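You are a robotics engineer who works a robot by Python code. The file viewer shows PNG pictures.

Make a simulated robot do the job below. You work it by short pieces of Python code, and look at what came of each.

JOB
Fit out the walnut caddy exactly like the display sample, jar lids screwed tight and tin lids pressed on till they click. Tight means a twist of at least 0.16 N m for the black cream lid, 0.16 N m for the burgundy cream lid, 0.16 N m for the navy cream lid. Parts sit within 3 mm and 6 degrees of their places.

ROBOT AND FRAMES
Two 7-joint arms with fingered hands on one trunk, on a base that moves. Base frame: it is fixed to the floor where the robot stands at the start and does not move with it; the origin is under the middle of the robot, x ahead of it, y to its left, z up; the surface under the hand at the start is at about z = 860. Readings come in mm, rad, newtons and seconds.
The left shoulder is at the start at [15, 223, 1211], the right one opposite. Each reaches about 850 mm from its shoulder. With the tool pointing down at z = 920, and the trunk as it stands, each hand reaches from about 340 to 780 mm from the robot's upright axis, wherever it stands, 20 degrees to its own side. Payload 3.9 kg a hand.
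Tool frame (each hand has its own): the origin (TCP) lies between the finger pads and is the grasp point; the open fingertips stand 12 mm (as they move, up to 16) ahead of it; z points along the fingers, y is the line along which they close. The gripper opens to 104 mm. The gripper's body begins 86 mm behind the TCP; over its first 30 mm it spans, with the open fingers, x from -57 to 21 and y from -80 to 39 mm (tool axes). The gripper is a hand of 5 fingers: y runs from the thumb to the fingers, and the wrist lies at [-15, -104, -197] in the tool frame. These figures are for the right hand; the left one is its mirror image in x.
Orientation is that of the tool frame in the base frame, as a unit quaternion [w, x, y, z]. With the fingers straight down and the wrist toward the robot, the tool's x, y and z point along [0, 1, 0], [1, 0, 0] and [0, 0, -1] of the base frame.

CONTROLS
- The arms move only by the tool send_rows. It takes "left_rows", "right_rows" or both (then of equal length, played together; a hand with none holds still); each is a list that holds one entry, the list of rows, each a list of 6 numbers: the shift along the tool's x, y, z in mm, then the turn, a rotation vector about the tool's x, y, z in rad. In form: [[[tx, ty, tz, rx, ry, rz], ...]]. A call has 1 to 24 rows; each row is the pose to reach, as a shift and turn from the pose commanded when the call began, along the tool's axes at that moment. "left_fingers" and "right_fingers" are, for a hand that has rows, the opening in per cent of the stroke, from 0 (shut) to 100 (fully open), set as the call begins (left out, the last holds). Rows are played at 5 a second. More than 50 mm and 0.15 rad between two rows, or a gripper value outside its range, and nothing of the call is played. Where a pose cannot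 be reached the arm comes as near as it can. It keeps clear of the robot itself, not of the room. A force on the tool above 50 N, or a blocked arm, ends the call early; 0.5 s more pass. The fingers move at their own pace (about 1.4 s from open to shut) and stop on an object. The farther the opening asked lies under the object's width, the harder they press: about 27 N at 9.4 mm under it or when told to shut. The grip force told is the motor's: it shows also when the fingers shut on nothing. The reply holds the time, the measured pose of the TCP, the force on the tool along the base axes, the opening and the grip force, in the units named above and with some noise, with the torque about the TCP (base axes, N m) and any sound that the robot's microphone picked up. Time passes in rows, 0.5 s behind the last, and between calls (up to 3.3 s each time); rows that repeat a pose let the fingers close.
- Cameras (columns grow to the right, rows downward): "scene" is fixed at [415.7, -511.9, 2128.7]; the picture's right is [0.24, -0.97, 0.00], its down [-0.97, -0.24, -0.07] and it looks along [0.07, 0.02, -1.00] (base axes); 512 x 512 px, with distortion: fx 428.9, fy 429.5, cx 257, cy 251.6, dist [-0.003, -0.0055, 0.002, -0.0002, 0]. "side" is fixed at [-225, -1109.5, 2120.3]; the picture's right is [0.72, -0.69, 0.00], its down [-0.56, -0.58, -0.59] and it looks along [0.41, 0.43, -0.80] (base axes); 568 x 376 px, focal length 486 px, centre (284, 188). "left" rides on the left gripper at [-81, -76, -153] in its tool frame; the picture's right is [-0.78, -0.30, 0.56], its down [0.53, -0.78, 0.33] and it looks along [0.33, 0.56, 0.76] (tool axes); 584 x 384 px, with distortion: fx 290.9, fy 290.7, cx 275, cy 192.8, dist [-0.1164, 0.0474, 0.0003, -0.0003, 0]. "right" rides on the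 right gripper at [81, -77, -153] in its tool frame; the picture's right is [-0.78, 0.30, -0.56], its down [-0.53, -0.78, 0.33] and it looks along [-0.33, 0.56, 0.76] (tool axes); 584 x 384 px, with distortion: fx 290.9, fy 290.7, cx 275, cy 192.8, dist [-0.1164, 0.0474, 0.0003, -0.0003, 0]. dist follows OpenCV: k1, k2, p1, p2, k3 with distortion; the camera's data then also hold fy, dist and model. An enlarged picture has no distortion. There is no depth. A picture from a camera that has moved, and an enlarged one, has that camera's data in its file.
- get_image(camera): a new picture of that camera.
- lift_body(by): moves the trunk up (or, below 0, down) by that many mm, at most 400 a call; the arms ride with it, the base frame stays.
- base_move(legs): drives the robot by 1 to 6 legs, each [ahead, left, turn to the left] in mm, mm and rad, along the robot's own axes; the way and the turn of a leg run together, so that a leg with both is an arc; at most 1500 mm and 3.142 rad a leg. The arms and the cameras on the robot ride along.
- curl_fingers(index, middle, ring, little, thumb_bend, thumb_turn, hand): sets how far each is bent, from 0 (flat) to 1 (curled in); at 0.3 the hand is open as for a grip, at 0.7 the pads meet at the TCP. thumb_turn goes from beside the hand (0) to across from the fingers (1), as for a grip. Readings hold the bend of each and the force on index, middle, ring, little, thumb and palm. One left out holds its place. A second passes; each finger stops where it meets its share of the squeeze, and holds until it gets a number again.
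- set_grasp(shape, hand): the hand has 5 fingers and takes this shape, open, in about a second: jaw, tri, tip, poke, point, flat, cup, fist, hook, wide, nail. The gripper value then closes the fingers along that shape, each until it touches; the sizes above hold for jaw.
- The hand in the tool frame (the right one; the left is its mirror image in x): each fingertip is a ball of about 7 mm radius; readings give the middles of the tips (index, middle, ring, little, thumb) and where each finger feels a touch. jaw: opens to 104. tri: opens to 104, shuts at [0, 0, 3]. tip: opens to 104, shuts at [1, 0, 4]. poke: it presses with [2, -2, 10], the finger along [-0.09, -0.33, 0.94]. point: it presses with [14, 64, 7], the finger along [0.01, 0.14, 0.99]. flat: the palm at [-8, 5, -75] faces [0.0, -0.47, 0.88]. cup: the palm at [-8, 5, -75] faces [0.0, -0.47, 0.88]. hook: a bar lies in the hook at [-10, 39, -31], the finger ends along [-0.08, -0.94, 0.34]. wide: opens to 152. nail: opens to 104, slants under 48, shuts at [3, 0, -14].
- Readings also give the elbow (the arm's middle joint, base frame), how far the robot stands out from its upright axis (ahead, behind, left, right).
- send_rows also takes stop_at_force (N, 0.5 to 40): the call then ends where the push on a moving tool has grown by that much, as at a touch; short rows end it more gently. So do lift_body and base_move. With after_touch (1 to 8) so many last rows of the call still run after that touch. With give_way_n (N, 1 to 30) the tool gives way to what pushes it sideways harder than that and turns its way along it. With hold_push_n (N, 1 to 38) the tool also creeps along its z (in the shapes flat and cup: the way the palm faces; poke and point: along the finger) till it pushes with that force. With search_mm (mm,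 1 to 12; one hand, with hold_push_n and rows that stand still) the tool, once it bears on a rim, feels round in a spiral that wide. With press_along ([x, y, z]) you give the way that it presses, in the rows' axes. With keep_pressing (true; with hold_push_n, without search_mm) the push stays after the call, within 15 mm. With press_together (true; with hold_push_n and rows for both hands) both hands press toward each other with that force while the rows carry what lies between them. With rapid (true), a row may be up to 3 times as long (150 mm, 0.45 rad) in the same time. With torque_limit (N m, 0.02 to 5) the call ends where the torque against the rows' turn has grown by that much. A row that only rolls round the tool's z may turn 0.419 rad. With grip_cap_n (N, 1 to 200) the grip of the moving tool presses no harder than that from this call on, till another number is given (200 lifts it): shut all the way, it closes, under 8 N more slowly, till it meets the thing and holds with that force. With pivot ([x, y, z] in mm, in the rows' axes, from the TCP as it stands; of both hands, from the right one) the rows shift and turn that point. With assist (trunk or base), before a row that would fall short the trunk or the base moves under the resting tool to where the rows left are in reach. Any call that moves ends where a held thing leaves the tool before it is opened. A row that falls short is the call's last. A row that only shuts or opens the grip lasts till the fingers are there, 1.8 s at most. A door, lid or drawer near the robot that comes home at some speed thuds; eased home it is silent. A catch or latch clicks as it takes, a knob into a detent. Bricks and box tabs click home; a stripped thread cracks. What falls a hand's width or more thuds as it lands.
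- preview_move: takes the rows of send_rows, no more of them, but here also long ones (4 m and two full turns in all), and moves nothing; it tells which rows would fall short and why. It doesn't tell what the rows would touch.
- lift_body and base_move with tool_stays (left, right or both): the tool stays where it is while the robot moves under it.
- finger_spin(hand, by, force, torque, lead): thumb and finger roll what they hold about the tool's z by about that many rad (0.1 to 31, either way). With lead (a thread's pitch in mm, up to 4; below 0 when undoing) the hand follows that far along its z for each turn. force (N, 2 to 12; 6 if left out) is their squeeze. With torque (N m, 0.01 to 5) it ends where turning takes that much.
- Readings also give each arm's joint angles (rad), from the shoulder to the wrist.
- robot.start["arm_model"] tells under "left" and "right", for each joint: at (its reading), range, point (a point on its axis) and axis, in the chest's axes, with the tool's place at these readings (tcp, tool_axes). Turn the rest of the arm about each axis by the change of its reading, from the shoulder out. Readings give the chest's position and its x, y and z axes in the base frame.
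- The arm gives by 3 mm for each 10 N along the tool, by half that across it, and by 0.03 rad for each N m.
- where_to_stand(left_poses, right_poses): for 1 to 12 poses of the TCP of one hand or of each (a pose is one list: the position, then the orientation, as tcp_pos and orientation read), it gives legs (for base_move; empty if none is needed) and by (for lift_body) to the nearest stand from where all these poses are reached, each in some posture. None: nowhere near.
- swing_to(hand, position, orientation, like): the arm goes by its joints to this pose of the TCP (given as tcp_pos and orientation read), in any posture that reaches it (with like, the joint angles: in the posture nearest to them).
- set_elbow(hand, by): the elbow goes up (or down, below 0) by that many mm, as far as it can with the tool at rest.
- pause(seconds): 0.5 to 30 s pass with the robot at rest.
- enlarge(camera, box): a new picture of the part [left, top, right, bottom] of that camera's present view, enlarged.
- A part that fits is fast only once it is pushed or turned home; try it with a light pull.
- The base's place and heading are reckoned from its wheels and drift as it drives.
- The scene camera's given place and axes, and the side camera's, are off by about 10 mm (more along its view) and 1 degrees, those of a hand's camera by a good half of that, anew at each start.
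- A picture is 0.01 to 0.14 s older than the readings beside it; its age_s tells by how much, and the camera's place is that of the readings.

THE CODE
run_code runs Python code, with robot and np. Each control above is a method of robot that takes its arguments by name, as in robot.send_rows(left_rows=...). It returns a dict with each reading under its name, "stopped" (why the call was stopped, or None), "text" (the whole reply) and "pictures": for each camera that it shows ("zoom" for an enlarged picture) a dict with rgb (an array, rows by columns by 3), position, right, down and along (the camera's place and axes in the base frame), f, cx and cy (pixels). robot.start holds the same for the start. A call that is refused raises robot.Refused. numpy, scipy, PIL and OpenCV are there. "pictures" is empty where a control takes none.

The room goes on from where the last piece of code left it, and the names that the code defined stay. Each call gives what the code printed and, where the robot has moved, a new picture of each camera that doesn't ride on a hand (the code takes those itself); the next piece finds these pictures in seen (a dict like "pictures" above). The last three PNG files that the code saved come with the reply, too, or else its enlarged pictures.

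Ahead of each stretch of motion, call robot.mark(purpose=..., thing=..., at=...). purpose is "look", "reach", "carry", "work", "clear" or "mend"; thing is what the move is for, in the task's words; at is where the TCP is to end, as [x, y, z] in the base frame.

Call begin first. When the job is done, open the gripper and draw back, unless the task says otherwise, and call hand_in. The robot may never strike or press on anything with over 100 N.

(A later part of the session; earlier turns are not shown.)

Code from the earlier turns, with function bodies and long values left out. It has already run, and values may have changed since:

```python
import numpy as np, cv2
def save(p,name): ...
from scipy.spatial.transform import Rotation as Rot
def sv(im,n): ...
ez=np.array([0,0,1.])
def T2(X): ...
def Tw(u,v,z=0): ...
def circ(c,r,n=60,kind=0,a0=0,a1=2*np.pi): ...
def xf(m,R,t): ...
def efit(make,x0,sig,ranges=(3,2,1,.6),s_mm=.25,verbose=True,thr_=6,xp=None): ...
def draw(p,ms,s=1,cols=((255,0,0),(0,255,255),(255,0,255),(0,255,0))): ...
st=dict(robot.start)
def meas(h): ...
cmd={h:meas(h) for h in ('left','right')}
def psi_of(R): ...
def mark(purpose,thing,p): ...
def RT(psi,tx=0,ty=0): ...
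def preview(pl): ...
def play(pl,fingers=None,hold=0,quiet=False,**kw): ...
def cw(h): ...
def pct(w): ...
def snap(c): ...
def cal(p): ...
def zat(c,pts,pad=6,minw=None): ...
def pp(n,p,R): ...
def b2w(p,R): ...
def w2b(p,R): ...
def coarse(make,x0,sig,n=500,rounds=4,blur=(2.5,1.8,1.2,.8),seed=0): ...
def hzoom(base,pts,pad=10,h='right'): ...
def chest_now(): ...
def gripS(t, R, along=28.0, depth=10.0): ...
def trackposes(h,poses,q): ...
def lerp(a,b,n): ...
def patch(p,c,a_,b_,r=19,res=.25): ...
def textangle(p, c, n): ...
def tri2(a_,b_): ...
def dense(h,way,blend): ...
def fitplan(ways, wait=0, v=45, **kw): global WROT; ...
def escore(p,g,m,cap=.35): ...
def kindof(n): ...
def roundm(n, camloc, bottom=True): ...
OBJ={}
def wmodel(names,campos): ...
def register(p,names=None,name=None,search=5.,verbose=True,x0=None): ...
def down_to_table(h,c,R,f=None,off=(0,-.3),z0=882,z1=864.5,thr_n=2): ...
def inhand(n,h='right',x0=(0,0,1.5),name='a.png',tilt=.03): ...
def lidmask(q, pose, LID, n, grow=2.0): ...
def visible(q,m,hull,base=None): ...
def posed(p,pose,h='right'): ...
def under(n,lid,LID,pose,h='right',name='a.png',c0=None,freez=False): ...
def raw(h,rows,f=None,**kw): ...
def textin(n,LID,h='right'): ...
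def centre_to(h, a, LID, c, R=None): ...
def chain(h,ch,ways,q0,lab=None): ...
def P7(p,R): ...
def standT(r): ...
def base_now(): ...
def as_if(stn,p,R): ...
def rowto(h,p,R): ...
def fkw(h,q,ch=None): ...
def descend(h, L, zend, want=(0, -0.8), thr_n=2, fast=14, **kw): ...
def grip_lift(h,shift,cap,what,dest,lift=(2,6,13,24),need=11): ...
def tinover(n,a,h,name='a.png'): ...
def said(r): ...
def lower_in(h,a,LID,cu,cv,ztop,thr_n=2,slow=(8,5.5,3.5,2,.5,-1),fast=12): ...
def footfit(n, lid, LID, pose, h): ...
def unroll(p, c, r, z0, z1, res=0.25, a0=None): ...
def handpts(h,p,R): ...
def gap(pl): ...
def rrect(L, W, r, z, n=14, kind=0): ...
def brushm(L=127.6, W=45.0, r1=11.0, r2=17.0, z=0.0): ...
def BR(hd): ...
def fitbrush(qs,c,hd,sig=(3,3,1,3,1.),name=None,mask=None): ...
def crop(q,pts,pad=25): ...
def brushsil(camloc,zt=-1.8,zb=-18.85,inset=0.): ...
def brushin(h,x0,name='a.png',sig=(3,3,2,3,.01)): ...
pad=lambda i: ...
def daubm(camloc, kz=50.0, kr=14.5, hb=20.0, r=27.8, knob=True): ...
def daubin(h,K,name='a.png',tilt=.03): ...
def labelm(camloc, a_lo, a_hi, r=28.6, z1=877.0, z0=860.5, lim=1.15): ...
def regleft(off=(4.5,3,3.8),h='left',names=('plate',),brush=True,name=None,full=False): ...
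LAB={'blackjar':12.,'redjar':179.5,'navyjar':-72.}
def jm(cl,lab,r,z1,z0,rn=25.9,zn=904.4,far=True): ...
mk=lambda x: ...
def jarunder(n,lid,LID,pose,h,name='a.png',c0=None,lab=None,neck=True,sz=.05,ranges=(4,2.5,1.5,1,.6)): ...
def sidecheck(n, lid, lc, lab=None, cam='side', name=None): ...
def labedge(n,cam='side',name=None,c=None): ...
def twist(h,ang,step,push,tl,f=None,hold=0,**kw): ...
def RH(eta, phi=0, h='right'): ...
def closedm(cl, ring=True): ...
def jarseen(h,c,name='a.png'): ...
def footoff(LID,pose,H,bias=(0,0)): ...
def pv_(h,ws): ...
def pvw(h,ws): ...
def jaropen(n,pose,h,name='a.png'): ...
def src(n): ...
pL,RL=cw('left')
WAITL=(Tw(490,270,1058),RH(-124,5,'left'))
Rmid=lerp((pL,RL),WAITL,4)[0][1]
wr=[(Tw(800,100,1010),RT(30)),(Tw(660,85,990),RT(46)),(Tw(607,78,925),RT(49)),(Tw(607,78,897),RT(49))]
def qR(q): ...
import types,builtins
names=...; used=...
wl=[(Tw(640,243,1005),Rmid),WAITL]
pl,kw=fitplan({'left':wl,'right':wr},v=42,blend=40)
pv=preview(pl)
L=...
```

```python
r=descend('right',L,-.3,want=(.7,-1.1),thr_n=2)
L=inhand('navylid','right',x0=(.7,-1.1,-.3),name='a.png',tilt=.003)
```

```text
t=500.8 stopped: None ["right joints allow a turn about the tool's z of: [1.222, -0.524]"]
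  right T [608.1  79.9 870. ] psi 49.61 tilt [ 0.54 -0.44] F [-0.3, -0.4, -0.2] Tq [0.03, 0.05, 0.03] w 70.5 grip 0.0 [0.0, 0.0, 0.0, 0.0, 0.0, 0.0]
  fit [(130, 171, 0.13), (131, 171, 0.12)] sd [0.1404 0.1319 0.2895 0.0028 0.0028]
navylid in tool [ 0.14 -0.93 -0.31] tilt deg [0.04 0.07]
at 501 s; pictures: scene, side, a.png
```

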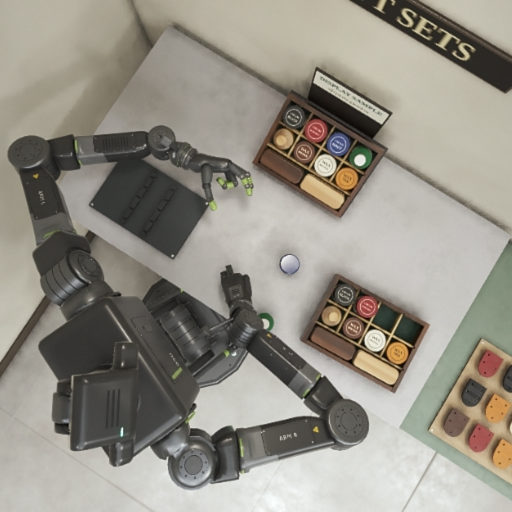

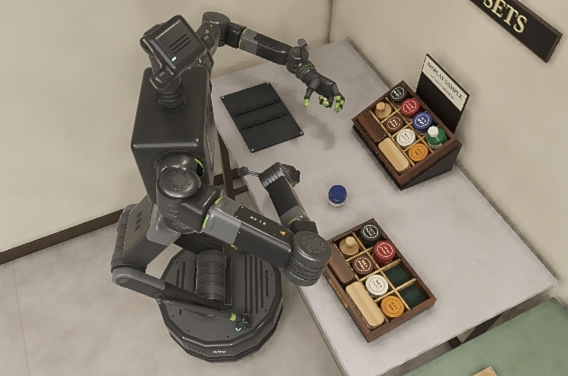

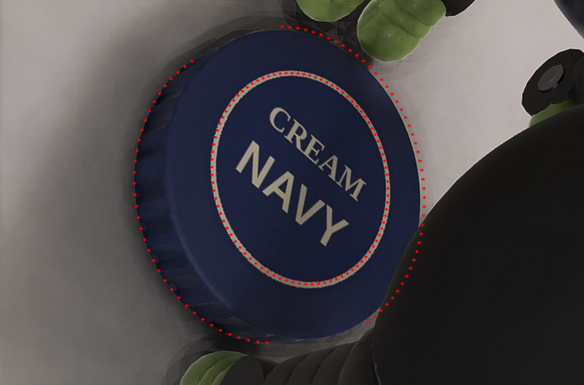

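```python
ok=grip_lift('right',(-.5,.1,0),17,'navy cream lid',Tw(712,226,912),lift=(2,6,14,28)); print(ok)
LID=inhand('navylid','right',x0=(.7,-1.1,-.3),name='a.png',tilt=.03)
dt=textin('navylid',LID,'right'); print('dt',dt)
```

```text
t=502.9 stopped: None ["right joints allow a turn about the tool's z of: [1.222, -0.524]"]
  right T [608.7  78.8 870.3] psi 49.60 tilt [ 0.48 -0.54] F [-1.0, -0.3, -0.4] Tq [0.01, 0.05, -0.03] w 49.0 grip 17.2 [7.8, 8.9, 0.1, 0.0, 16.5, 0.0]
[[8.6, 26.7, 2.7], [-6.5, 27.2, 3.0], None, None, [0.3, -30.6, 2.5]]
t=504.1 stopped: None ["right joints allow a turn about the tool's z of: [1.92, -0.524]"]
  right T [608.6  78.5 897.2] psi 49.60 tilt [ 0.43 -0.64] F [-0.4, 0.4, -0.3] Tq [-0.01, 0.0, -0.01] w 48.6 grip 17.1 [8.2, 9.0, 0.0, 0.0, 16.9, 0.0]
[[8.7, 26.3, 3.2], [-6.9, 26.5, 3.4], None, None, [0.4, -29.9, 4.4]]
True
  fit [(137, 171, 0.12), (131, 171, 0.14)] sd [0.1691 0.157  0.3652 0.0067 0.0069]
navylid in tool [ 0.34 -2.04 -1.2 ] tilt deg [-0.52  2.05]
text 40.0 score 0.9 psi 49.0
dt -9.0
at 504 s; pictures: scene, side, a.png
```

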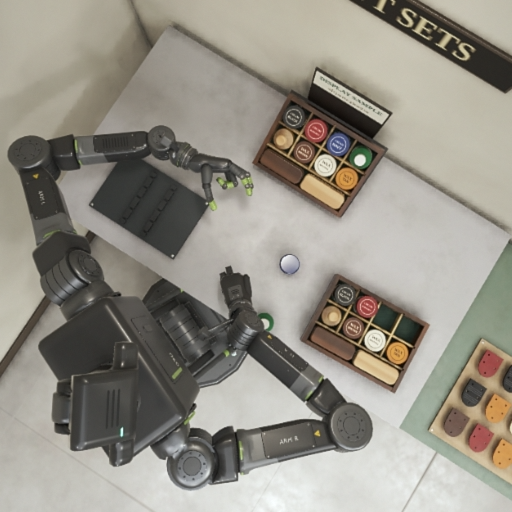

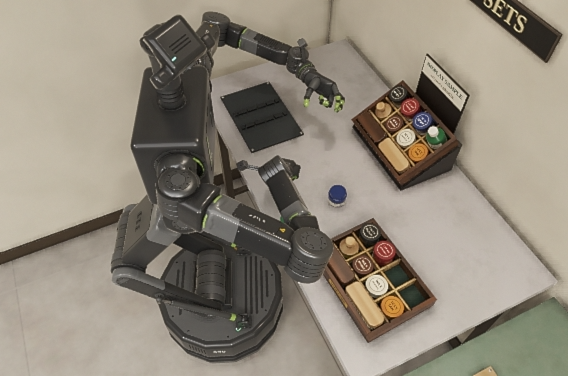

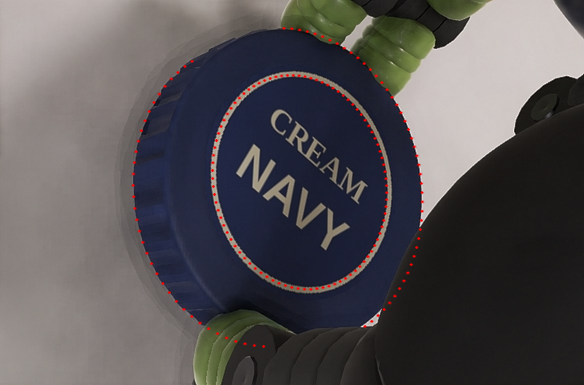

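```python
LID0=inhand('navylid','right',x0=(.7,-1.1,-.3),name=None,tilt=.003)
c=np.r_[OBJ['navyjar'][:2],0]
zsd=cal(zat('side',[c+ez*915,c+ez*850],8)); zsc=cal(zat('scene',[c+ez*905+Tw(30,30,0)-Tw(0,0,0),c+ez*905-Tw(30,30,0)+Tw(0,0,0),c+ez*857],8))
m1=jm(zsd['position']-c,LAB['navyjar'],29.,876.7,860.3,25.6,904.25,far=True); m2=circ([0,0,904.25],25.6,60,0)
mk=lambda x:[(zsd,xf(m1,np.eye(3),x)),(zsc,xf(m2,np.eye(3),x))]
x=coarse(mk,c,[4,4,.5]); x=efit(mk,x,(3,3,.3),ranges=(3,2,1.2,.8,.6)); print(T2(x))
sv(np.hstack([cv2.resize(draw(w,[m],1),(560,420)) for w,m in mk(x)]),'a.png')
labedge('navyjar',name='b.png',c=x)
XJ=x.copy()
```

```text
fit [(130, 171, 0.22), (133, 171, 0.17)] sd [0.1477 0.1352 0.3009 0.0028 0.0029]
navylid in tool [ 0.39 -2.06 -1.42] tilt deg [-0.03  0.05]
  fit [(158, 184, 0.06), (56, 60, 0.23)] sd [0.1038 0.0803 0.1714]
[7.11794176e+02 2.26321260e+02 2.48355567e-01]
at 504 s; pictures: a.png, b.png
```

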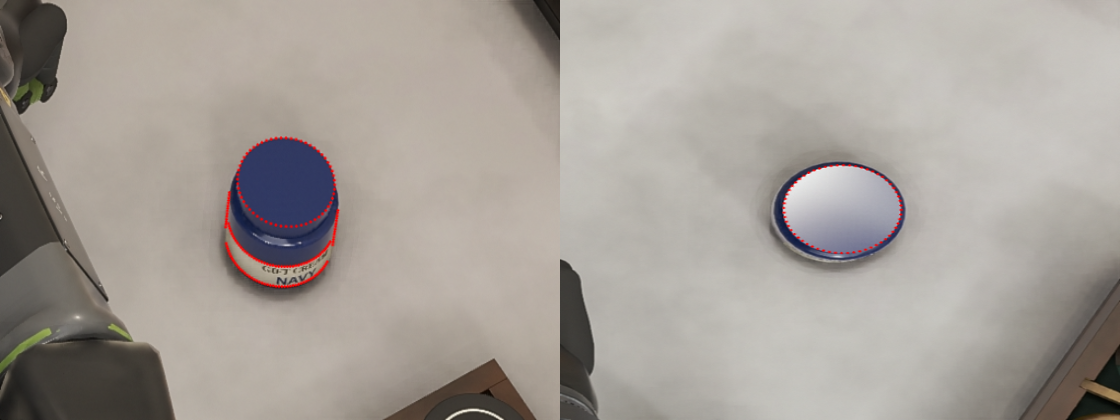

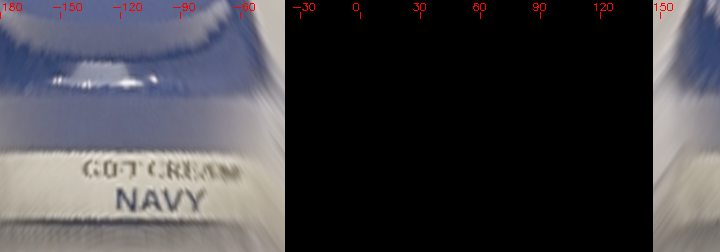

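```python
OBJ['navyjar']=np.r_[XJ[:2],904.4]; LAB['navyjar']=-100.
pp('cmd',*cw('right')); pp('meas',*b2w(*meas('right')))
off=cw('right')[0]-b2w(*meas('right'))[0]
hov=Tw(711.8-2.5,226.3-2,926)+off
wr=[(Tw(625,105,945),RT(68)),(Tw(675,180,955),RT(120)),(hov+ez*18,RT(166)),(hov,RT(172))]
pl,kw=fitplan({'right':wr},v=42,blend=25); print(len(pl['right']),kw)
g=gap({'left':[cmd['left']]*len(pl['right']),'right':pl['right']}); print(g)
tw=[w2b(hov-ez*15,RT(a)) for a in range(172,-121,-15)]; print(gap({'left':[cmd['left']]*len(tw),'right':tw}))
pv=preview(pl)
for b in pl['right']: print(T2(b2w(*b)[0]).round(0),round(psi_of(b2w(*b)[1])))
```

```text
cmd T [612.92  79.83 900.89] psi 49.00 tilt(u,v) [0. 0.]
meas T [608.63  78.5  897.2 ] psi 49.60 tilt(u,v) [0.47 0.61]
20 {}
[145. 138. 130. 125. 123. 123. 124. 126. 129. 128. 127. 127. 129. 132.
 135. 139. 144. 145. 144. 144.]
[145. 150. 146. 146. 142. 139. 140. 145. 153. 164. 176. 162. 134. 111.
  86.  68.  63.  75.  74.  63.]
preview 20 rows: every row is in reach
right fingertips at the last pose, as now bent (base frame): [[479.0, -580.0, 929.0], [487.0, -565.0, 929.0], [527.0, -566.0, 998.0], [533.0, -555.0, 1003.0], [543.0, -602.0, 931.0]]
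[614.  82. 905.] 51
[617.  88. 916.] 56
[622.  98. 933.] 63
[627. 108. 944.] 70
[634. 118. 947.] 77
[640. 128. 948.] 84
[647. 138. 949.] 91
[654. 149. 951.] 98
[661. 159. 952.] 105
[668. 169. 954.] 112
[674. 179. 955.] 120
[681. 187. 954.] 127
[687. 194. 953.] 134
[693. 201. 952.] 141
[699. 208. 951.] 148
[704. 215. 949.] 155
[710. 222. 948.] 162
[713. 225. 942.] 168
[714. 226. 933.] 171
[714. 226. 930.] 172
at 504 s; pictures: scene, side
```

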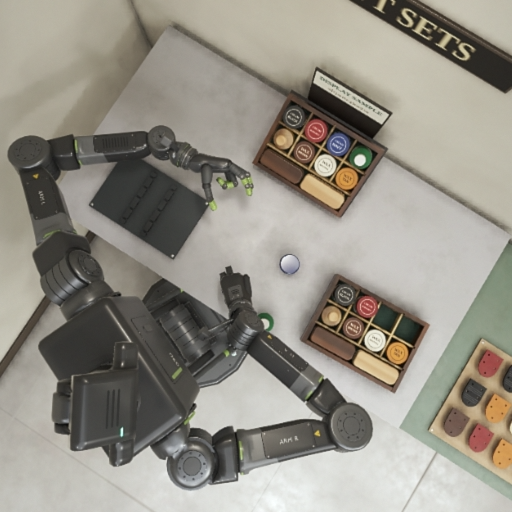

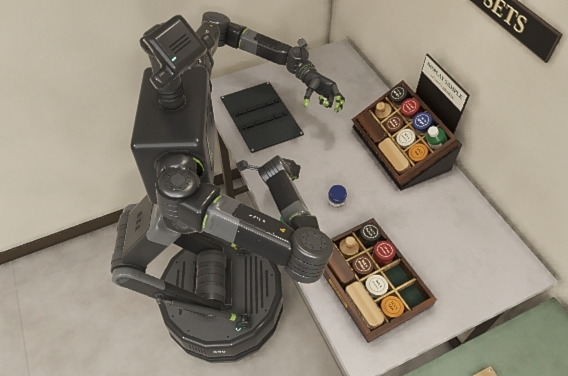

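```python
r=play(pl,**kw)
LID=inhand('navylid','right',x0=tuple(LID0[:3]),name=None,tilt=.003)
pose=b2w(*meas('right')); pp('meas',*pose); pp('cmd',*cw('right'))
jx,lc=jarunder('navyjar','navylid',LID,pose,'right',name='a.png')
xj,y,e=sidecheck('navyjar','navylid',lc,name='b.png')
print(st['right_touch'],st['right_finger forces'])
```

```text
t=508.5 stopped: None ["right joints allow a turn about the tool's z of: [2.094, -0.698]"]
  right T [708.6 226.9 928.5] psi 172.28 tilt [ 0.2  -0.55] F [0.5, -0.2, 0.5] Tq [0.02, 0.02, 0.01] w 48.6 grip 17.2 [8.0, 9.2, 0.0, 0.1, 16.9, 0.0]
  fit [(113, 171, 0.31), (121, 171, 0.19)] sd [0.1643 0.1514 0.3203 0.0028 0.0029]
navylid in tool [ 0.69 -2.28 -1.27] tilt deg [-0.02  0.06]
meas T [708.59 226.87 928.5 ] psi 172.28 tilt(u,v) [0.45 0.37]
cmd T [713.59 225.63 929.69] psi 172.00 tilt(u,v) [0. 0.]
  fit [(77, 118, 0.15)] sd [0.1239 0.0954 0.05  ]
navyjar T [711.45 225.94 904.25] lid top T [709.57 229.03 929.79] need [ 1.88 -3.09]
side: need along [0.58 0.81] 0.21 lid top if centred 929.52
[[7.8, 27.8, 3.2], [-7.2, 27.4, 3.0], None, None, [0.8, -30.1, 2.9]] [8.0, 9.2, 0.0, 0.1, 16.9, 0.0]
at 509 s; pictures: scene, side, a.png, b.png
```

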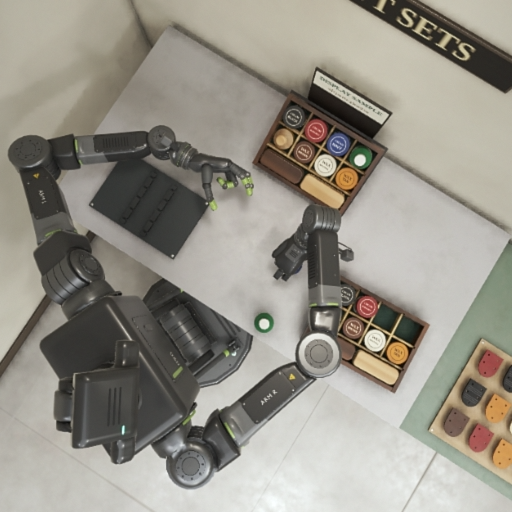

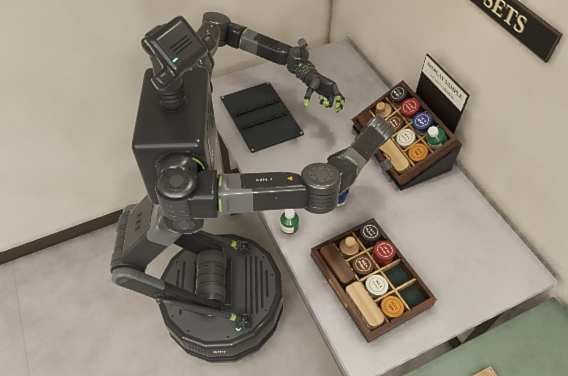

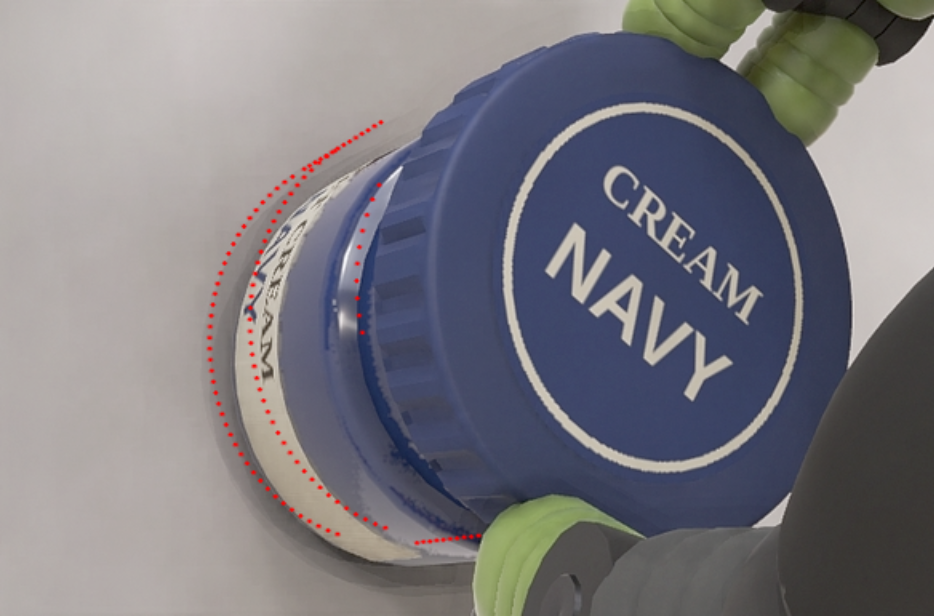

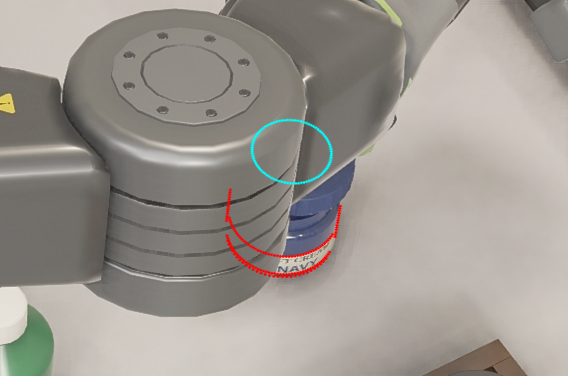

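```python
res=[]
for du,dv in ((707.5,224.3),(706,223),(708.5,222),(705,226)):
    jx,lc=jarunder('navyjar','navylid',LID,pose,'right',name=None,c0=Tw(du,dv,0),ranges=(2.5,1.5,1,.6))
jx,lc=jarunder('navyjar','navylid',LID,pose,'right',name='a.png',c0=Tw(707,224,0),ranges=(2.5,1.5,1,.6))
```

```text
fit [(51, 103, 0.21)] sd [0.1975 0.1518 0.05  ]
navyjar T [707.59 225.71 904.25] lid top T [709.57 229.03 929.79] need [-1.98 -3.31]
  fit [(45, 97, 0.15)] sd [0.1617 0.1443 0.05  ]
navyjar T [705.54 222.98 904.25] lid top T [709.57 229.03 929.79] need [-4.02 -6.05]
  fit [(55, 98, 0.19)] sd [0.1766 0.1596 0.05  ]
navyjar T [708.45 222.31 904.25] lid top T [709.57 229.03 929.79] need [-1.12 -6.72]
  fit [(31, 98, 0.16)] sd [0.1831 0.227  0.05  ]
navyjar T [706.08 226.36 904.25] lid top T [709.57 229.03 929.79] need [-3.49 -2.67]
  fit [(42, 101, 0.21)] sd [0.1705 0.1721 0.05  ]
navyjar T [707.25 223.61 904.25] lid top T [709.57 229.03 929.79] need [-2.32 -5.41]
at 509 s; pictures: a.png
```

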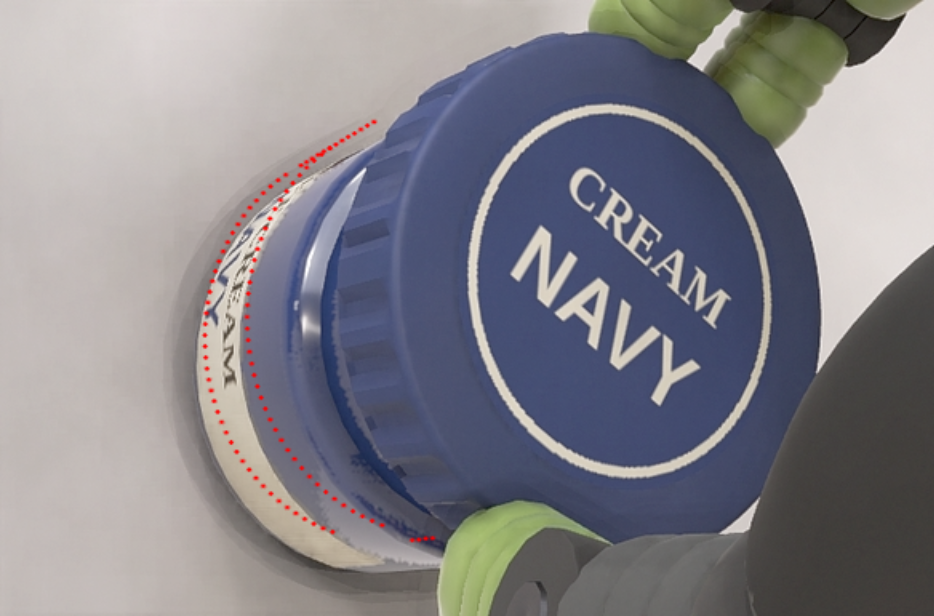

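```python
def jarunder2(n,lid,LID,pose,h,c0,name='a.png'):
    q=posed(snap(h),pose,h); c=np.r_[c0[:2],0]
    z=hzoom(q,[c+e+ez*zz for e in ([32,32,0],[-32,-32,0],[32,-32,0],[-32,32,0]) for zz in (857,904)],4,h)
    m=jm(q['position']-c,LAB[n],29.,876.7,860.3,far=False); m=m[visible(q,xf(m,np.eye(3),c),lidmask(q,pose,LID,lid))]
    mk=lambda x:[(z,xf(m,np.eye(3),x))]
    x=coarse(mk,c,[4,4,.05]); print('coarse',T2(x).round(2)); x=efit(mk,x,(3,3,.05),ranges=(1.5,1,.6))
    lc=pose[0]+pose[1]@LID[:3]; print(n,'T',T2(x).round(2),'lid top',T2(lc).round(2),'need',(T2(x)-T2(lc))[:2].round(2))
    if name:
        w=dict(z); w['rgb']=(255*(z['rgb']/255.)**.7).astype(np.uint8); sv(cv2.resize(draw(w,[mk(x)[0][1],xf(circ([0,0,904.25],25.6,40,0),np.eye(3),x)],1),None,fx=1.6,fy=1.6),name)
    return x,lc
jx,lc=jarunder2('navyjar','navylid',LID,pose,'right',Tw(707,230,0))
```

```text
coarse [ 7.0679e+02  2.2715e+02 -4.0000e-02]
  fit [(102, 109, 0.08)] sd [0.0935 0.0767 0.05  ]
navyjar T [ 7.0701e+02  2.2766e+02 -4.0000e-02] lid top [709.57 229.03 929.79] need [-2.55 -1.37]
at 509 s; pictures: a.png
```

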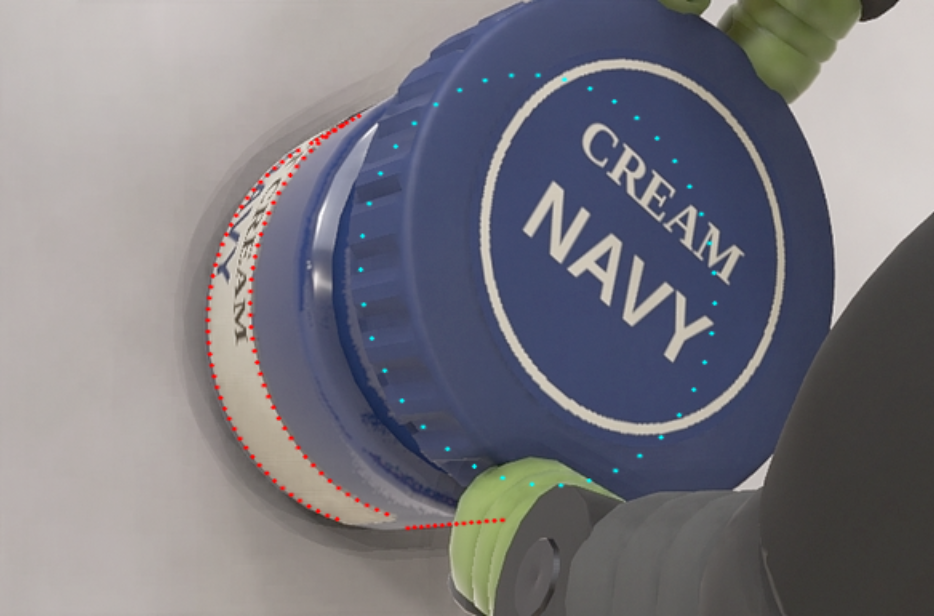

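```python
p0,R0=cw('right'); d=np.r_[(jx-lc)[:2],0]
r=play({'right':[w2b(p0+d*s-ez*z,R0) for s,z in ((.8,3),(1,7),(1,10))]})
LID=inhand('navylid','right',x0=tuple(LID[:3]),name=None,tilt=.003)
pose=b2w(*meas('right')); pp('meas',*pose)
jx,lc=jarunder2('navyjar','navylid',LID,pose,'right',jx)
```

```text
t=509.6 stopped: None ["right joints allow a turn about the tool's z of: [2.094, -0.698]"]
  right T [706.9 225.  918.5] psi 172.28 tilt [ 0.3  -0.49] F [0.6, -0.5, -0.3] Tq [0.0, 0.01, -0.01] w 48.6 grip 17.4 [8.0, 9.2, 0.0, 0.1, 16.8, 0.0]
  fit [(124, 171, 0.31), (119, 171, 0.18)] sd [0.1579 0.1422 0.3115 0.0028 0.0029]
navylid in tool [ 0.8  -2.37 -1.38] tilt deg [-0.02  0.05]
meas T [706.89 225.02 918.5 ] psi 172.28 tilt(u,v) [0.36 0.44]
coarse [ 7.0830e+02  2.2754e+02 -8.0000e-02]
  fit [(97, 103, 0.08)] sd [0.1003 0.0767 0.05  ]
navyjar T [ 7.0823e+02  2.2795e+02 -8.0000e-02] lid top [707.99 227.26 919.9 ] need [0.24 0.69]
at 510 s; pictures: scene, side, a.png
```

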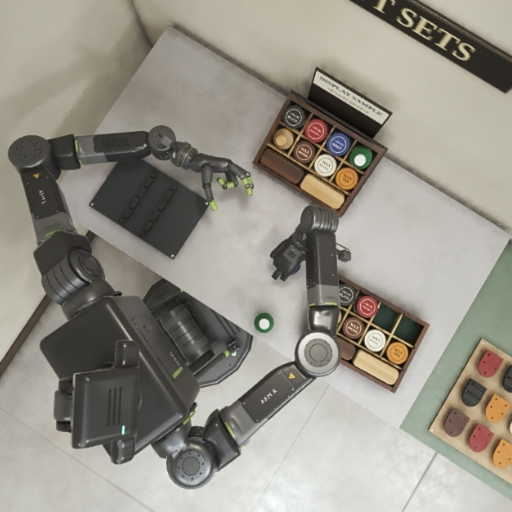

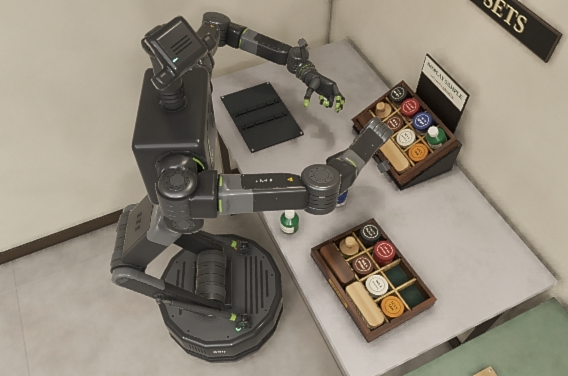

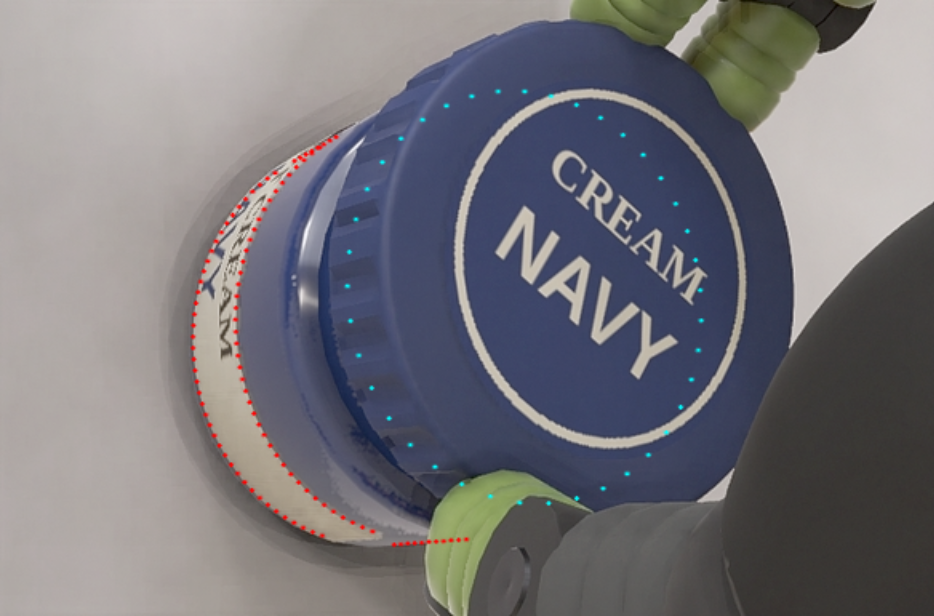

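```python
p0,R0=cw('right'); d=np.r_[(jx-lc)[:2],0]
r=play({'right':[w2b(p0+d-ez*z,R0) for z in (1.5,3.5,5.5,7,8.5,10,11.5,12.5)]},stop_at_force=4)
LID=inhand('navylid','right',x0=tuple(LID[:3]),name=None,tilt=.003)
pose=b2w(*meas('right')); pp('meas',*pose)
jx,lc=jarunder2('navyjar','navylid',LID,pose,'right',jx)
print(st['right_touch'],st['right_force'],st['right_ft_torque'])
```

```text
t=511.7 stopped: stopped in row 8 (right hand): the force on the tool changed by as much as was asked; the commanded pose now lies on the row's line, as far along as the tool got ["right joints allow a turn about the tool's z of: [2.094, -0.698]", "stopped in row 8 (right hand): the force on the tool changed by as much as was asked; the commanded pose now lies on the row's line, as far along as the tool got"]
  right T [705.7 226.3 910.1] psi 172.28 tilt [ 0.3  -0.49] F [-0.2, 0.1, 1.1] Tq [0.04, -0.07, 0.01] w 48.6 grip 17.3 [8.3, 9.6, 0.0, 0.1, 17.4, 0.1]
  fit [(123, 171, 0.21), (133, 171, 0.13)] sd [0.1543 0.1432 0.31   0.0028 0.0028]
navylid in tool [ 0.63 -2.18 -1.72] tilt deg [-0.    0.03]
meas T [705.71 226.31 910.1 ] psi 172.28 tilt(u,v) [0.36 0.44]
coarse [ 7.0185e+02  2.2430e+02 -1.0000e-02]
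  fit [(66, 101, 0.17)] sd [0.1461 0.1117 0.05  ]
navyjar T [701.74 224.14  -0.  ] lid top [706.61 228.37 911.84] need [-4.87 -4.23]
[[7.8, 27.0, 3.2], [-6.6, 27.1, 2.9], None, None, [0.0, -29.9, 3.4]] [-0.2, 0.1, 1.1] [0.04, -0.07, 0.01]
at 512 s; pictures: scene, side, a.png
```

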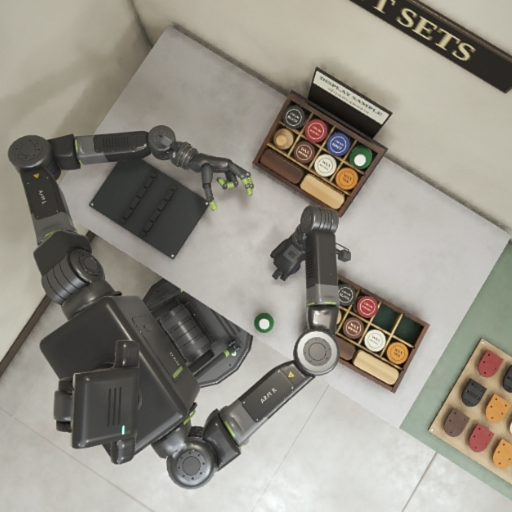

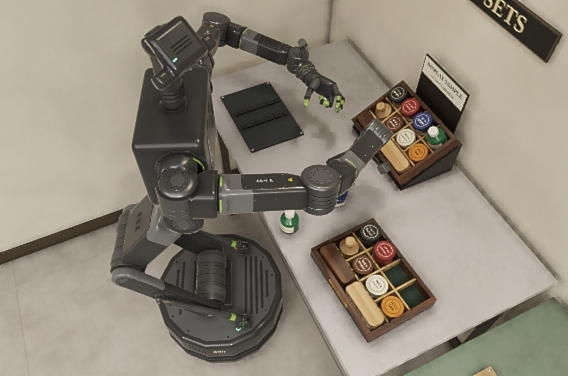

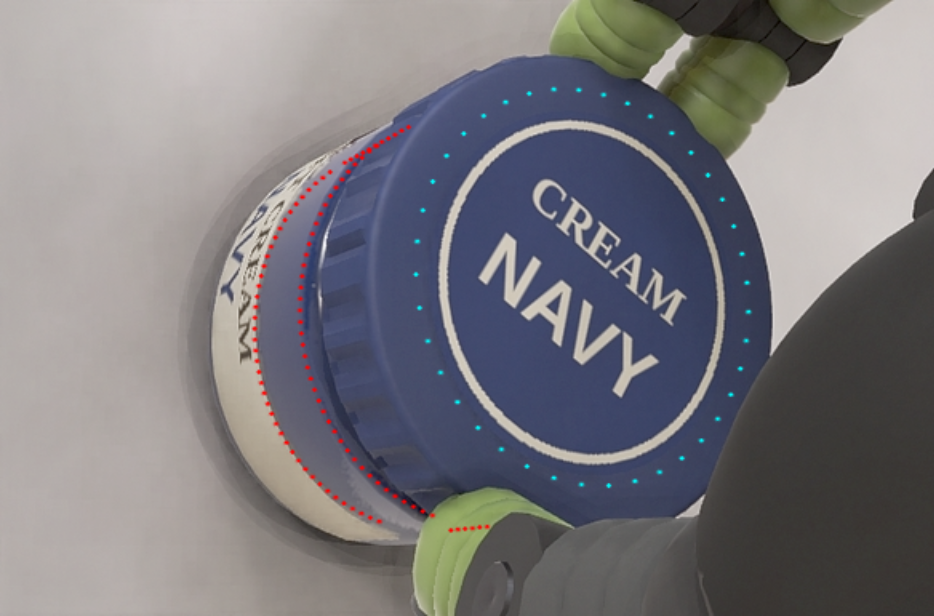

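```python
jx,lc=jarunder('navyjar','navylid',LID,pose,'right',name='a.png',c0=Tw(707.3,228.2,0),neck=False,ranges=(1.5,1,.6))
ang=np.radians(284); n=21
r=robot.preview_move(right_rows=[[[0,0,0,0,0,float(ang*(i+1)/n)] for i in range(n)]]); print(r['text'][:600])
print(st['right_joint angles'])
```

```text
fit [(94, 98, 0.08)] sd [0.1018 0.0773 0.05  ]
navyjar T [707.14 227.75 904.25] lid top T [706.61 228.37 911.84] need [ 0.53 -0.62]
every row is in reach
right fingertips at the last pose, as now bent (base frame): [[498.0, -614.0, 911.0], [485.0, -602.0, 911.0], [495.0, -564.0, 980.0], [487.0, -555.0, 984.0], [535.0, -558.0, 912.0]]
[1.51, 0.007, -1.773, 0.955, 2.033, -1.85, -2.419]
at 512 s; pictures: scene, side, a.png
```

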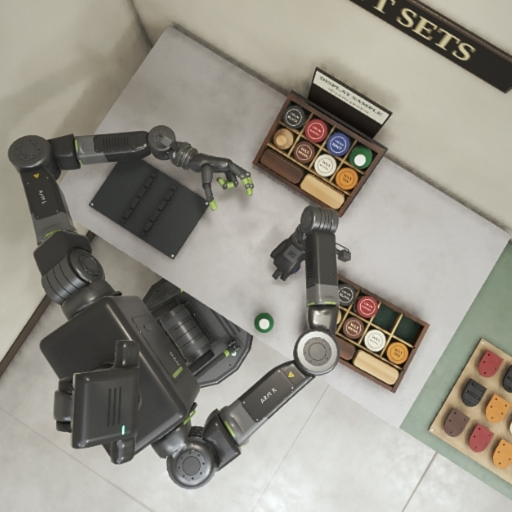

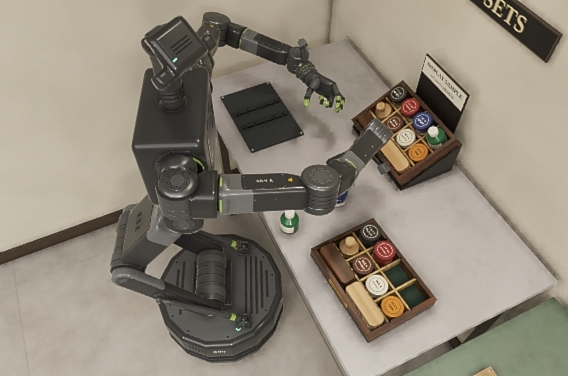

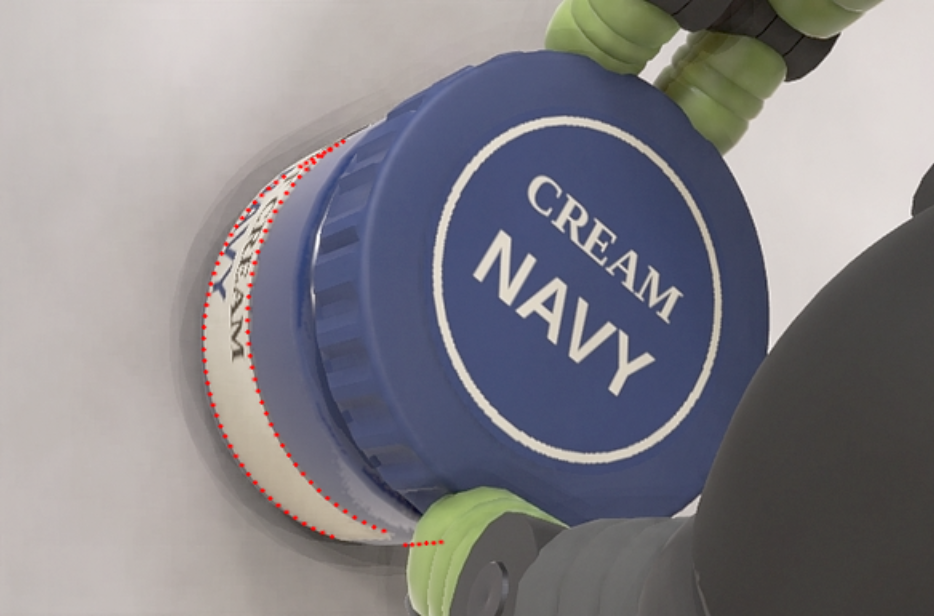

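```python
mark('work','navy cream lid',cw('right')[0]-ez*3)
r=twist('right',np.radians(282),.235,7,.2,pivot=[0,-1.,0])
LID=inhand('navylid','right',x0=tuple(LID[:3]),name='a.png',tilt=.003)
pose=b2w(*meas('right')); pp('meas',*pose); lc=pose[0]+pose[1]@LID[:3]; print('lid top',T2(lc))
print(st['right_touch'],st['right_force'],st['right_ft_torque'],st['right_finger forces'])
labedge('navyjar',name='b.png'); save(snap('right'),'c.png')
```

```text
t=516.6 stopped: None ["right joints allow a turn about the tool's z of: [0.175, -2.618]"]
  right T [706.6 226.3 906.1] psi -109.49 tilt [ 0.43 -0.15] F [-0.1, 1.5, 4.0] Tq [0.02, -0.04, 0.04] w 48.8 grip 16.7 [7.3, 8.8, 0.0, 0.0, 16.9, 0.1]

  fit [(108, 171, 0.25), (112, 171, 0.14)] sd [0.1659 0.167  0.3491 0.0028 0.0028]
navylid in tool [-0.25 -2.06 -2.31] tilt deg [0.06 0.02]
meas T [706.57 226.28 906.1 ] psi -109.49 tilt(u,v) [0.   0.46]
lid top [704.54114784 226.72170554 908.41710074]
[[7.4, 26.9, 3.2], [-7.8, 26.5, 2.8], None, None, [-0.3, -30.6, 1.7]] [-0.1, 1.5, 4.0] [0.02, -0.04, 0.04] [7.3, 8.8, 0.0, 0.0, 16.9, 0.1]
at 517 s; pictures: scene, side, a.png, b.png, c.png
```

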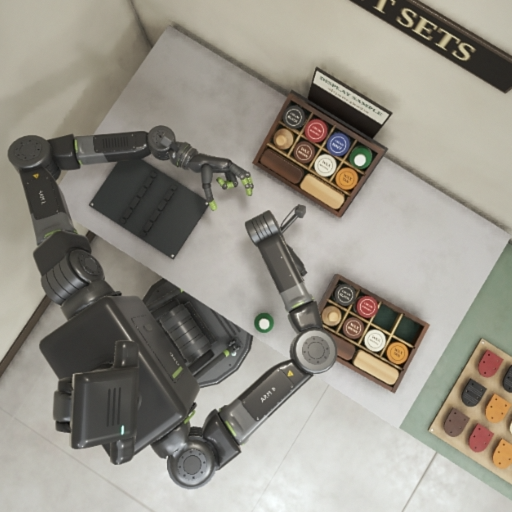

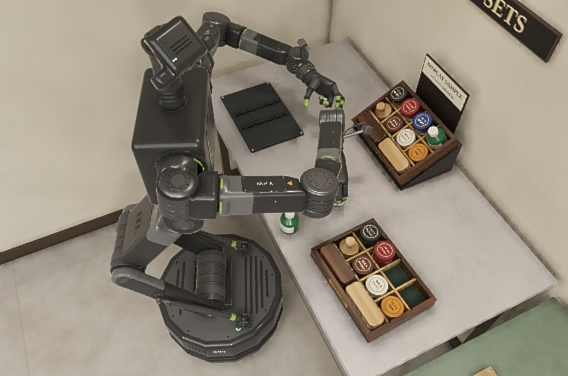

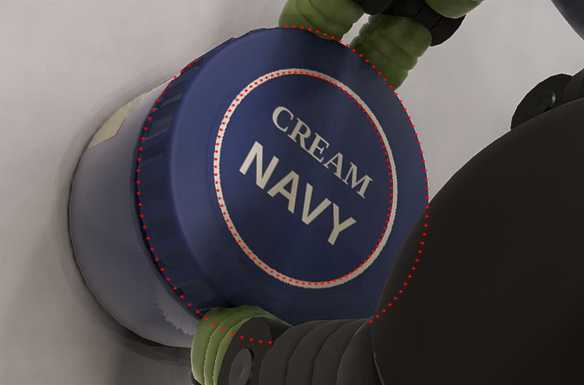

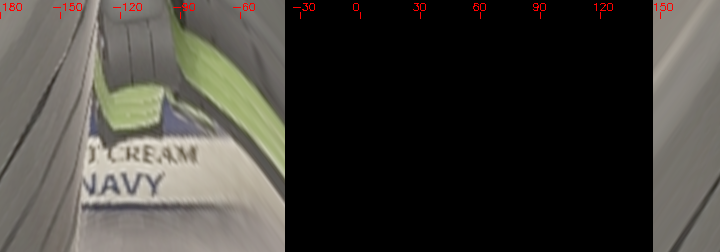

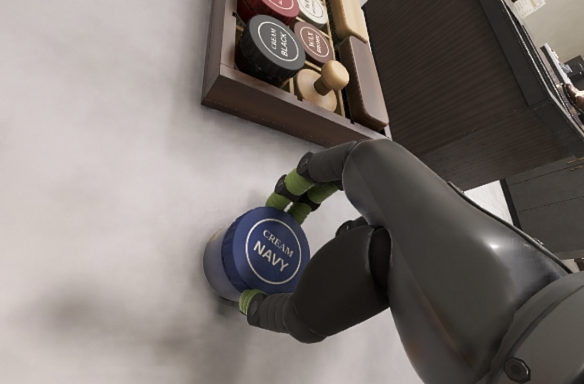

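```python
LIDf=inhand('navylid','right',x0=tuple(LID[:3]),name='a.png',tilt=.04)
dt=textin('navylid',LIDf,'right'); print('dt',dt)
MR=Tw(700,250,1088); RS=RH(-124,5,'left'); ML=Tw(700,250,1055)
ch=chest_now(); jl=st['left_joint angles']; jr=st['right_joint angles']
chain('right',ch,[cw('right'),(cw('right')[0]+ez*30,RT(-105)),(Tw(703,240,1000),RT(-45)),(MR,RT(15)),(MR,RT(-30)),(MR,RT(-75)),(MR,RT(-100))],jr)
chain('left',ch,[cw('left'),(ML-RS[:,2]*75,RS),(ML,RS)],jl)
tw=[w2b(MR,RT(a)) for a in range(20,-111,-10)]; print(gap({'left':[w2b(ML,RS)]*len(tw),'right':tw}))
pp('cmd',*cw('right')); pp('cmdL',*cw('left')); pp('measL',*b2w(*meas('left')))
```

```text
fit [(113, 171, 0.21), (119, 171, 0.11)] sd [0.2027 0.1886 0.4245 0.0072 0.0073]
navylid in tool [ 0.07 -2.44 -3.13] tilt deg [ 1.09 -0.19]
text -118.0 score 0.9 psi -109.5
dt -8.509253072949875
0 [ 1.69 -0.07 -2.03  1.37  1.63 -1.76  2.92] err 0.0 margin 0.08 elbow [ 823.   77. 1227.]
1 [ 1.78 -0.06 -2.04  1.43  1.67 -1.75  2.86] err 0.0 margin 0.11 elbow [ 823.   73. 1257.]
2 [ 1.99  0.17 -2.01  1.87  1.28 -1.42  2.13] err 0.0 margin 0.24 elbow [ 884.   29. 1324.]
3 [ 2.03  0.51 -1.83  1.9   1.44 -0.94  0.86] err 0.0 margin 0.55 elbow [ 971.  -41. 1325.]
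4 [ 2.1   0.28 -1.87  1.87  1.36 -1.37  1.75] err 0.0 margin 0.59 elbow [ 910.   -5. 1357.]
5 [ 2.13  0.02 -1.94  1.57  1.66 -1.71  2.32] err 0.0 margin 0.30 elbow [ 834.   30. 1366.]
6 [ 2.14 -0.1  -2.05  1.33  1.92 -1.8   2.57] err 0.0 margin 0.20 elbow [ 794.   40. 1366.]
0 [ 0.09  1.02 -0.13  1.9   2.37 -0.81  0.2 ] err 0.0 margin 0.49 elbow [  79.   59. 1029.]
1 [ 0.57  0.76 -0.6   1.8   1.99 -0.61  0.51] err 0.0 margin 0.62 elbow [ 177.  139. 1001.]
2 [ 0.66  0.69 -0.8   1.87  1.73 -0.43  0.74] err 0.0 margin 0.64 elbow [206. 154. 998.]
[19. 18. 13.  8.  5.  4.  6.  5.  5.  8. 12. 17. 22. 26.]
cmd T [706.57 226.28 906.1 ] psi -109.49 tilt(u,v) [0.   0.46]
cmdL T [ 490.  270. 1058.] psi -34.00 tilt(u,v) [ 47.32 -31.92]
measL T [ 491.1   270.66 1058.2 ] psi -34.01 tilt(u,v) [ 47.33 -31.94]
at 517 s; pictures: a.png
```

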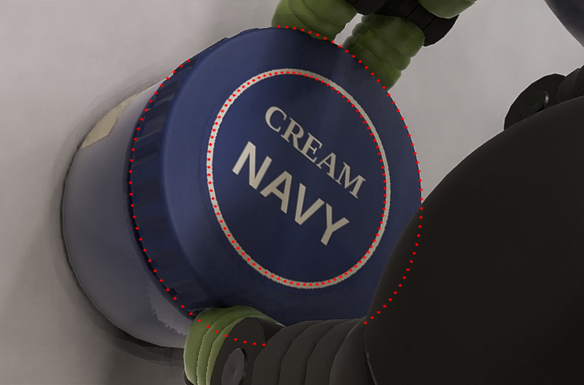

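```python
p0,R0=cw('right')
first=[w2b(p0+ez*z,R0) for z in (2,6,14)]
sv_cmd=cmd['right']; cmd['right']=first[-1]
plr,kw=fitplan({'right':[(p0+ez*40,RT(-100)),(Tw(703,240,1005),RT(-42)),(MR,RT(12))]},v=42,blend=25); cmd['right']=sv_cmd
rows_r=first+plr['right']; n=len(rows_r); print(n,kw)
PRE=(ML-RS[:,2]*85-ez*2,RS)
k=7; s=np.r_[np.zeros(n-k),(1-np.cos(np.pi*np.arange(1,k+1)/k))/2]
a0=cw('left'); rows_l=[w2b(a0[0]+(PRE[0]-a0[0])*t,RS) for t in s]
pl={'left':rows_l,'right':rows_r}; print(gap(pl)); pv=preview(pl)
for a_,b_ in zip(pl['left'],pl['right']): print(T2(b2w(*a_)[0]).round(0),T2(b2w(*b_)[0]).round(0),round(psi_of(b2w(*b_)[1])))
```

```text
22 {}
[ 57.  59.  62.  66.  75.  89.  82.  76.  74.  75.  79.  87.  97. 111.
 127. 142. 145. 112.  77.  50.  37.  34.]
preview 22 rows: every row is in reach
left fingertips at the last pose, as now bent (base frame): [[629.0, -577.0, 1074.0], [630.0, -576.0, 1057.0], [645.0, -497.0, 1046.0], [650.0, -491.0, 1036.0], [573.0, -501.0, 1066.0]]
right fingertips at the last pose, as now bent (base frame): [[569.0, -581.0, 1086.0], [567.0, -598.0, 1086.0], [530.0, -610.0, 1156.0], [526.0, -622.0, 1160.0], [502.0, -581.0, 1087.0]]
[ 490.  270. 1058.] [707. 226. 908.] -109
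[ 490.  270. 1058.] [707. 226. 912.] -109
[ 490.  270. 1058.] [707. 226. 920.] -109
[ 490.  270. 1058.] [707. 226. 926.] -108
[ 490.  270. 1058.] [707. 226. 938.] -103
[ 490.  270. 1058.] [706. 227. 951.] -95
[ 490.  270. 1058.] [706. 229. 959.] -88
[ 490.  270. 1058.] [705. 231. 966.] -80
[ 490.  270. 1058.] [705. 233. 974.] -73
[ 490.  270. 1058.] [704. 234. 981.] -65
[ 490.  270. 1058.] [704. 236. 989.] -58
[ 490.  270. 1058.] [704. 238. 996.] -50
[ 490.  270. 1058.] [ 703.  240. 1004.] -43
[ 490.  270. 1058.] [ 703.  241. 1015.] -36
[ 490.  270. 1058.] [ 702.  243. 1026.] -28
[ 497.  271. 1058.] [ 702.  244. 1038.] -21
[ 516.  275. 1058.] [ 701.  245. 1049.] -13
[ 544.  281. 1059.] [ 701.  247. 1061.] -6
[ 575.  287. 1059.] [ 701.  248. 1072.] 2
[ 603.  292. 1060.] [ 700.  249. 1081.] 7
[ 623.  296. 1060.] [ 700.  250. 1086.] 11
[ 630.  297. 1060.] [ 700.  250. 1088.] 12
at 517 s; pictures: scene, side
```

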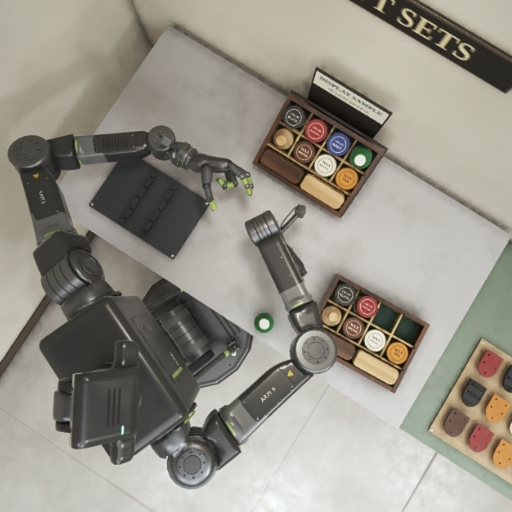

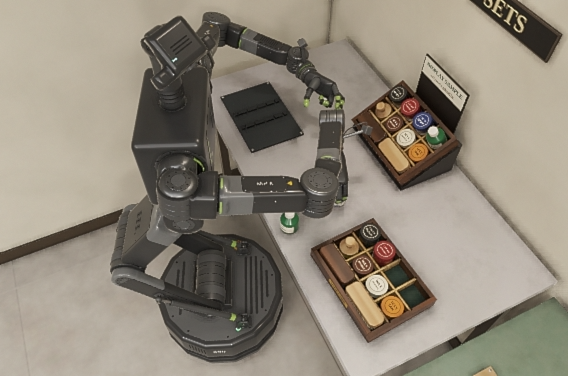

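```python
mark('carry','navy cream jar',MR)
r=play(pl,**kw)
print(st['right_touch'])
LID=inhand('navylid','right',x0=(.3,-2,-1.8),name='b.png',tilt=.04)
pr=b2w(*meas('right')); lc=pr[0]+pr[1]@LID[:3]; print('lid top',T2(lc))
xL,poseL=jarseen('left',lc+ez*(-3),name='a.png')
save(snap('left'),'c.png')
```

```text
t=522.1 stopped: None ["left joints allow a turn about the tool's z of: [2.094, -2.793]", "right joints allow a turn about the tool's z of: [2.793, -3.142]"]
  left T [ 632.7  298.7 1059.7] psi -34.01 tilt [-45.57 -34.39] F [0.3, 0.7, 0.7] Tq [0.03, 0.04, -0.01] w 81.2 grip 0.0 [0.1, 0.0, 0.0, 0.1, 0.1, 0.0]
  right T [ 699.3  249.1 1085.2] psi 11.97 tilt [-0.17 -0.15] F [0.8, 1.0, -2.1] Tq [-0.02, -0.01, 0.01] w 48.5 grip 16.8 [8.6, 9.2, 0.0, 0.0, 16.8, 0.0]
[[7.2, 26.9, 3.0], [-8.7, 26.7, 3.0], None, None, [-0.2, -29.6, 2.1]]
  fit [(110, 171, 0.2), (124, 171, 0.12)] sd [0.1987 0.1829 0.4158 0.007  0.0073]
navylid in tool [-0.28 -2.34 -2.61] tilt deg [0.81 1.47]
lid top [ 700.00021299  246.9268477  1087.81578303]
  fit [(129, 172, 0.18)] sd [0.3175 0.4388 0.1846]
lid top T [ 703.1   249.47 1085.22] prior [ 700.    246.93 1084.82] in tool [-32.68  -1.51  83.48]
at 522 s; pictures: scene, side, b.png, a.png, c.png
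```

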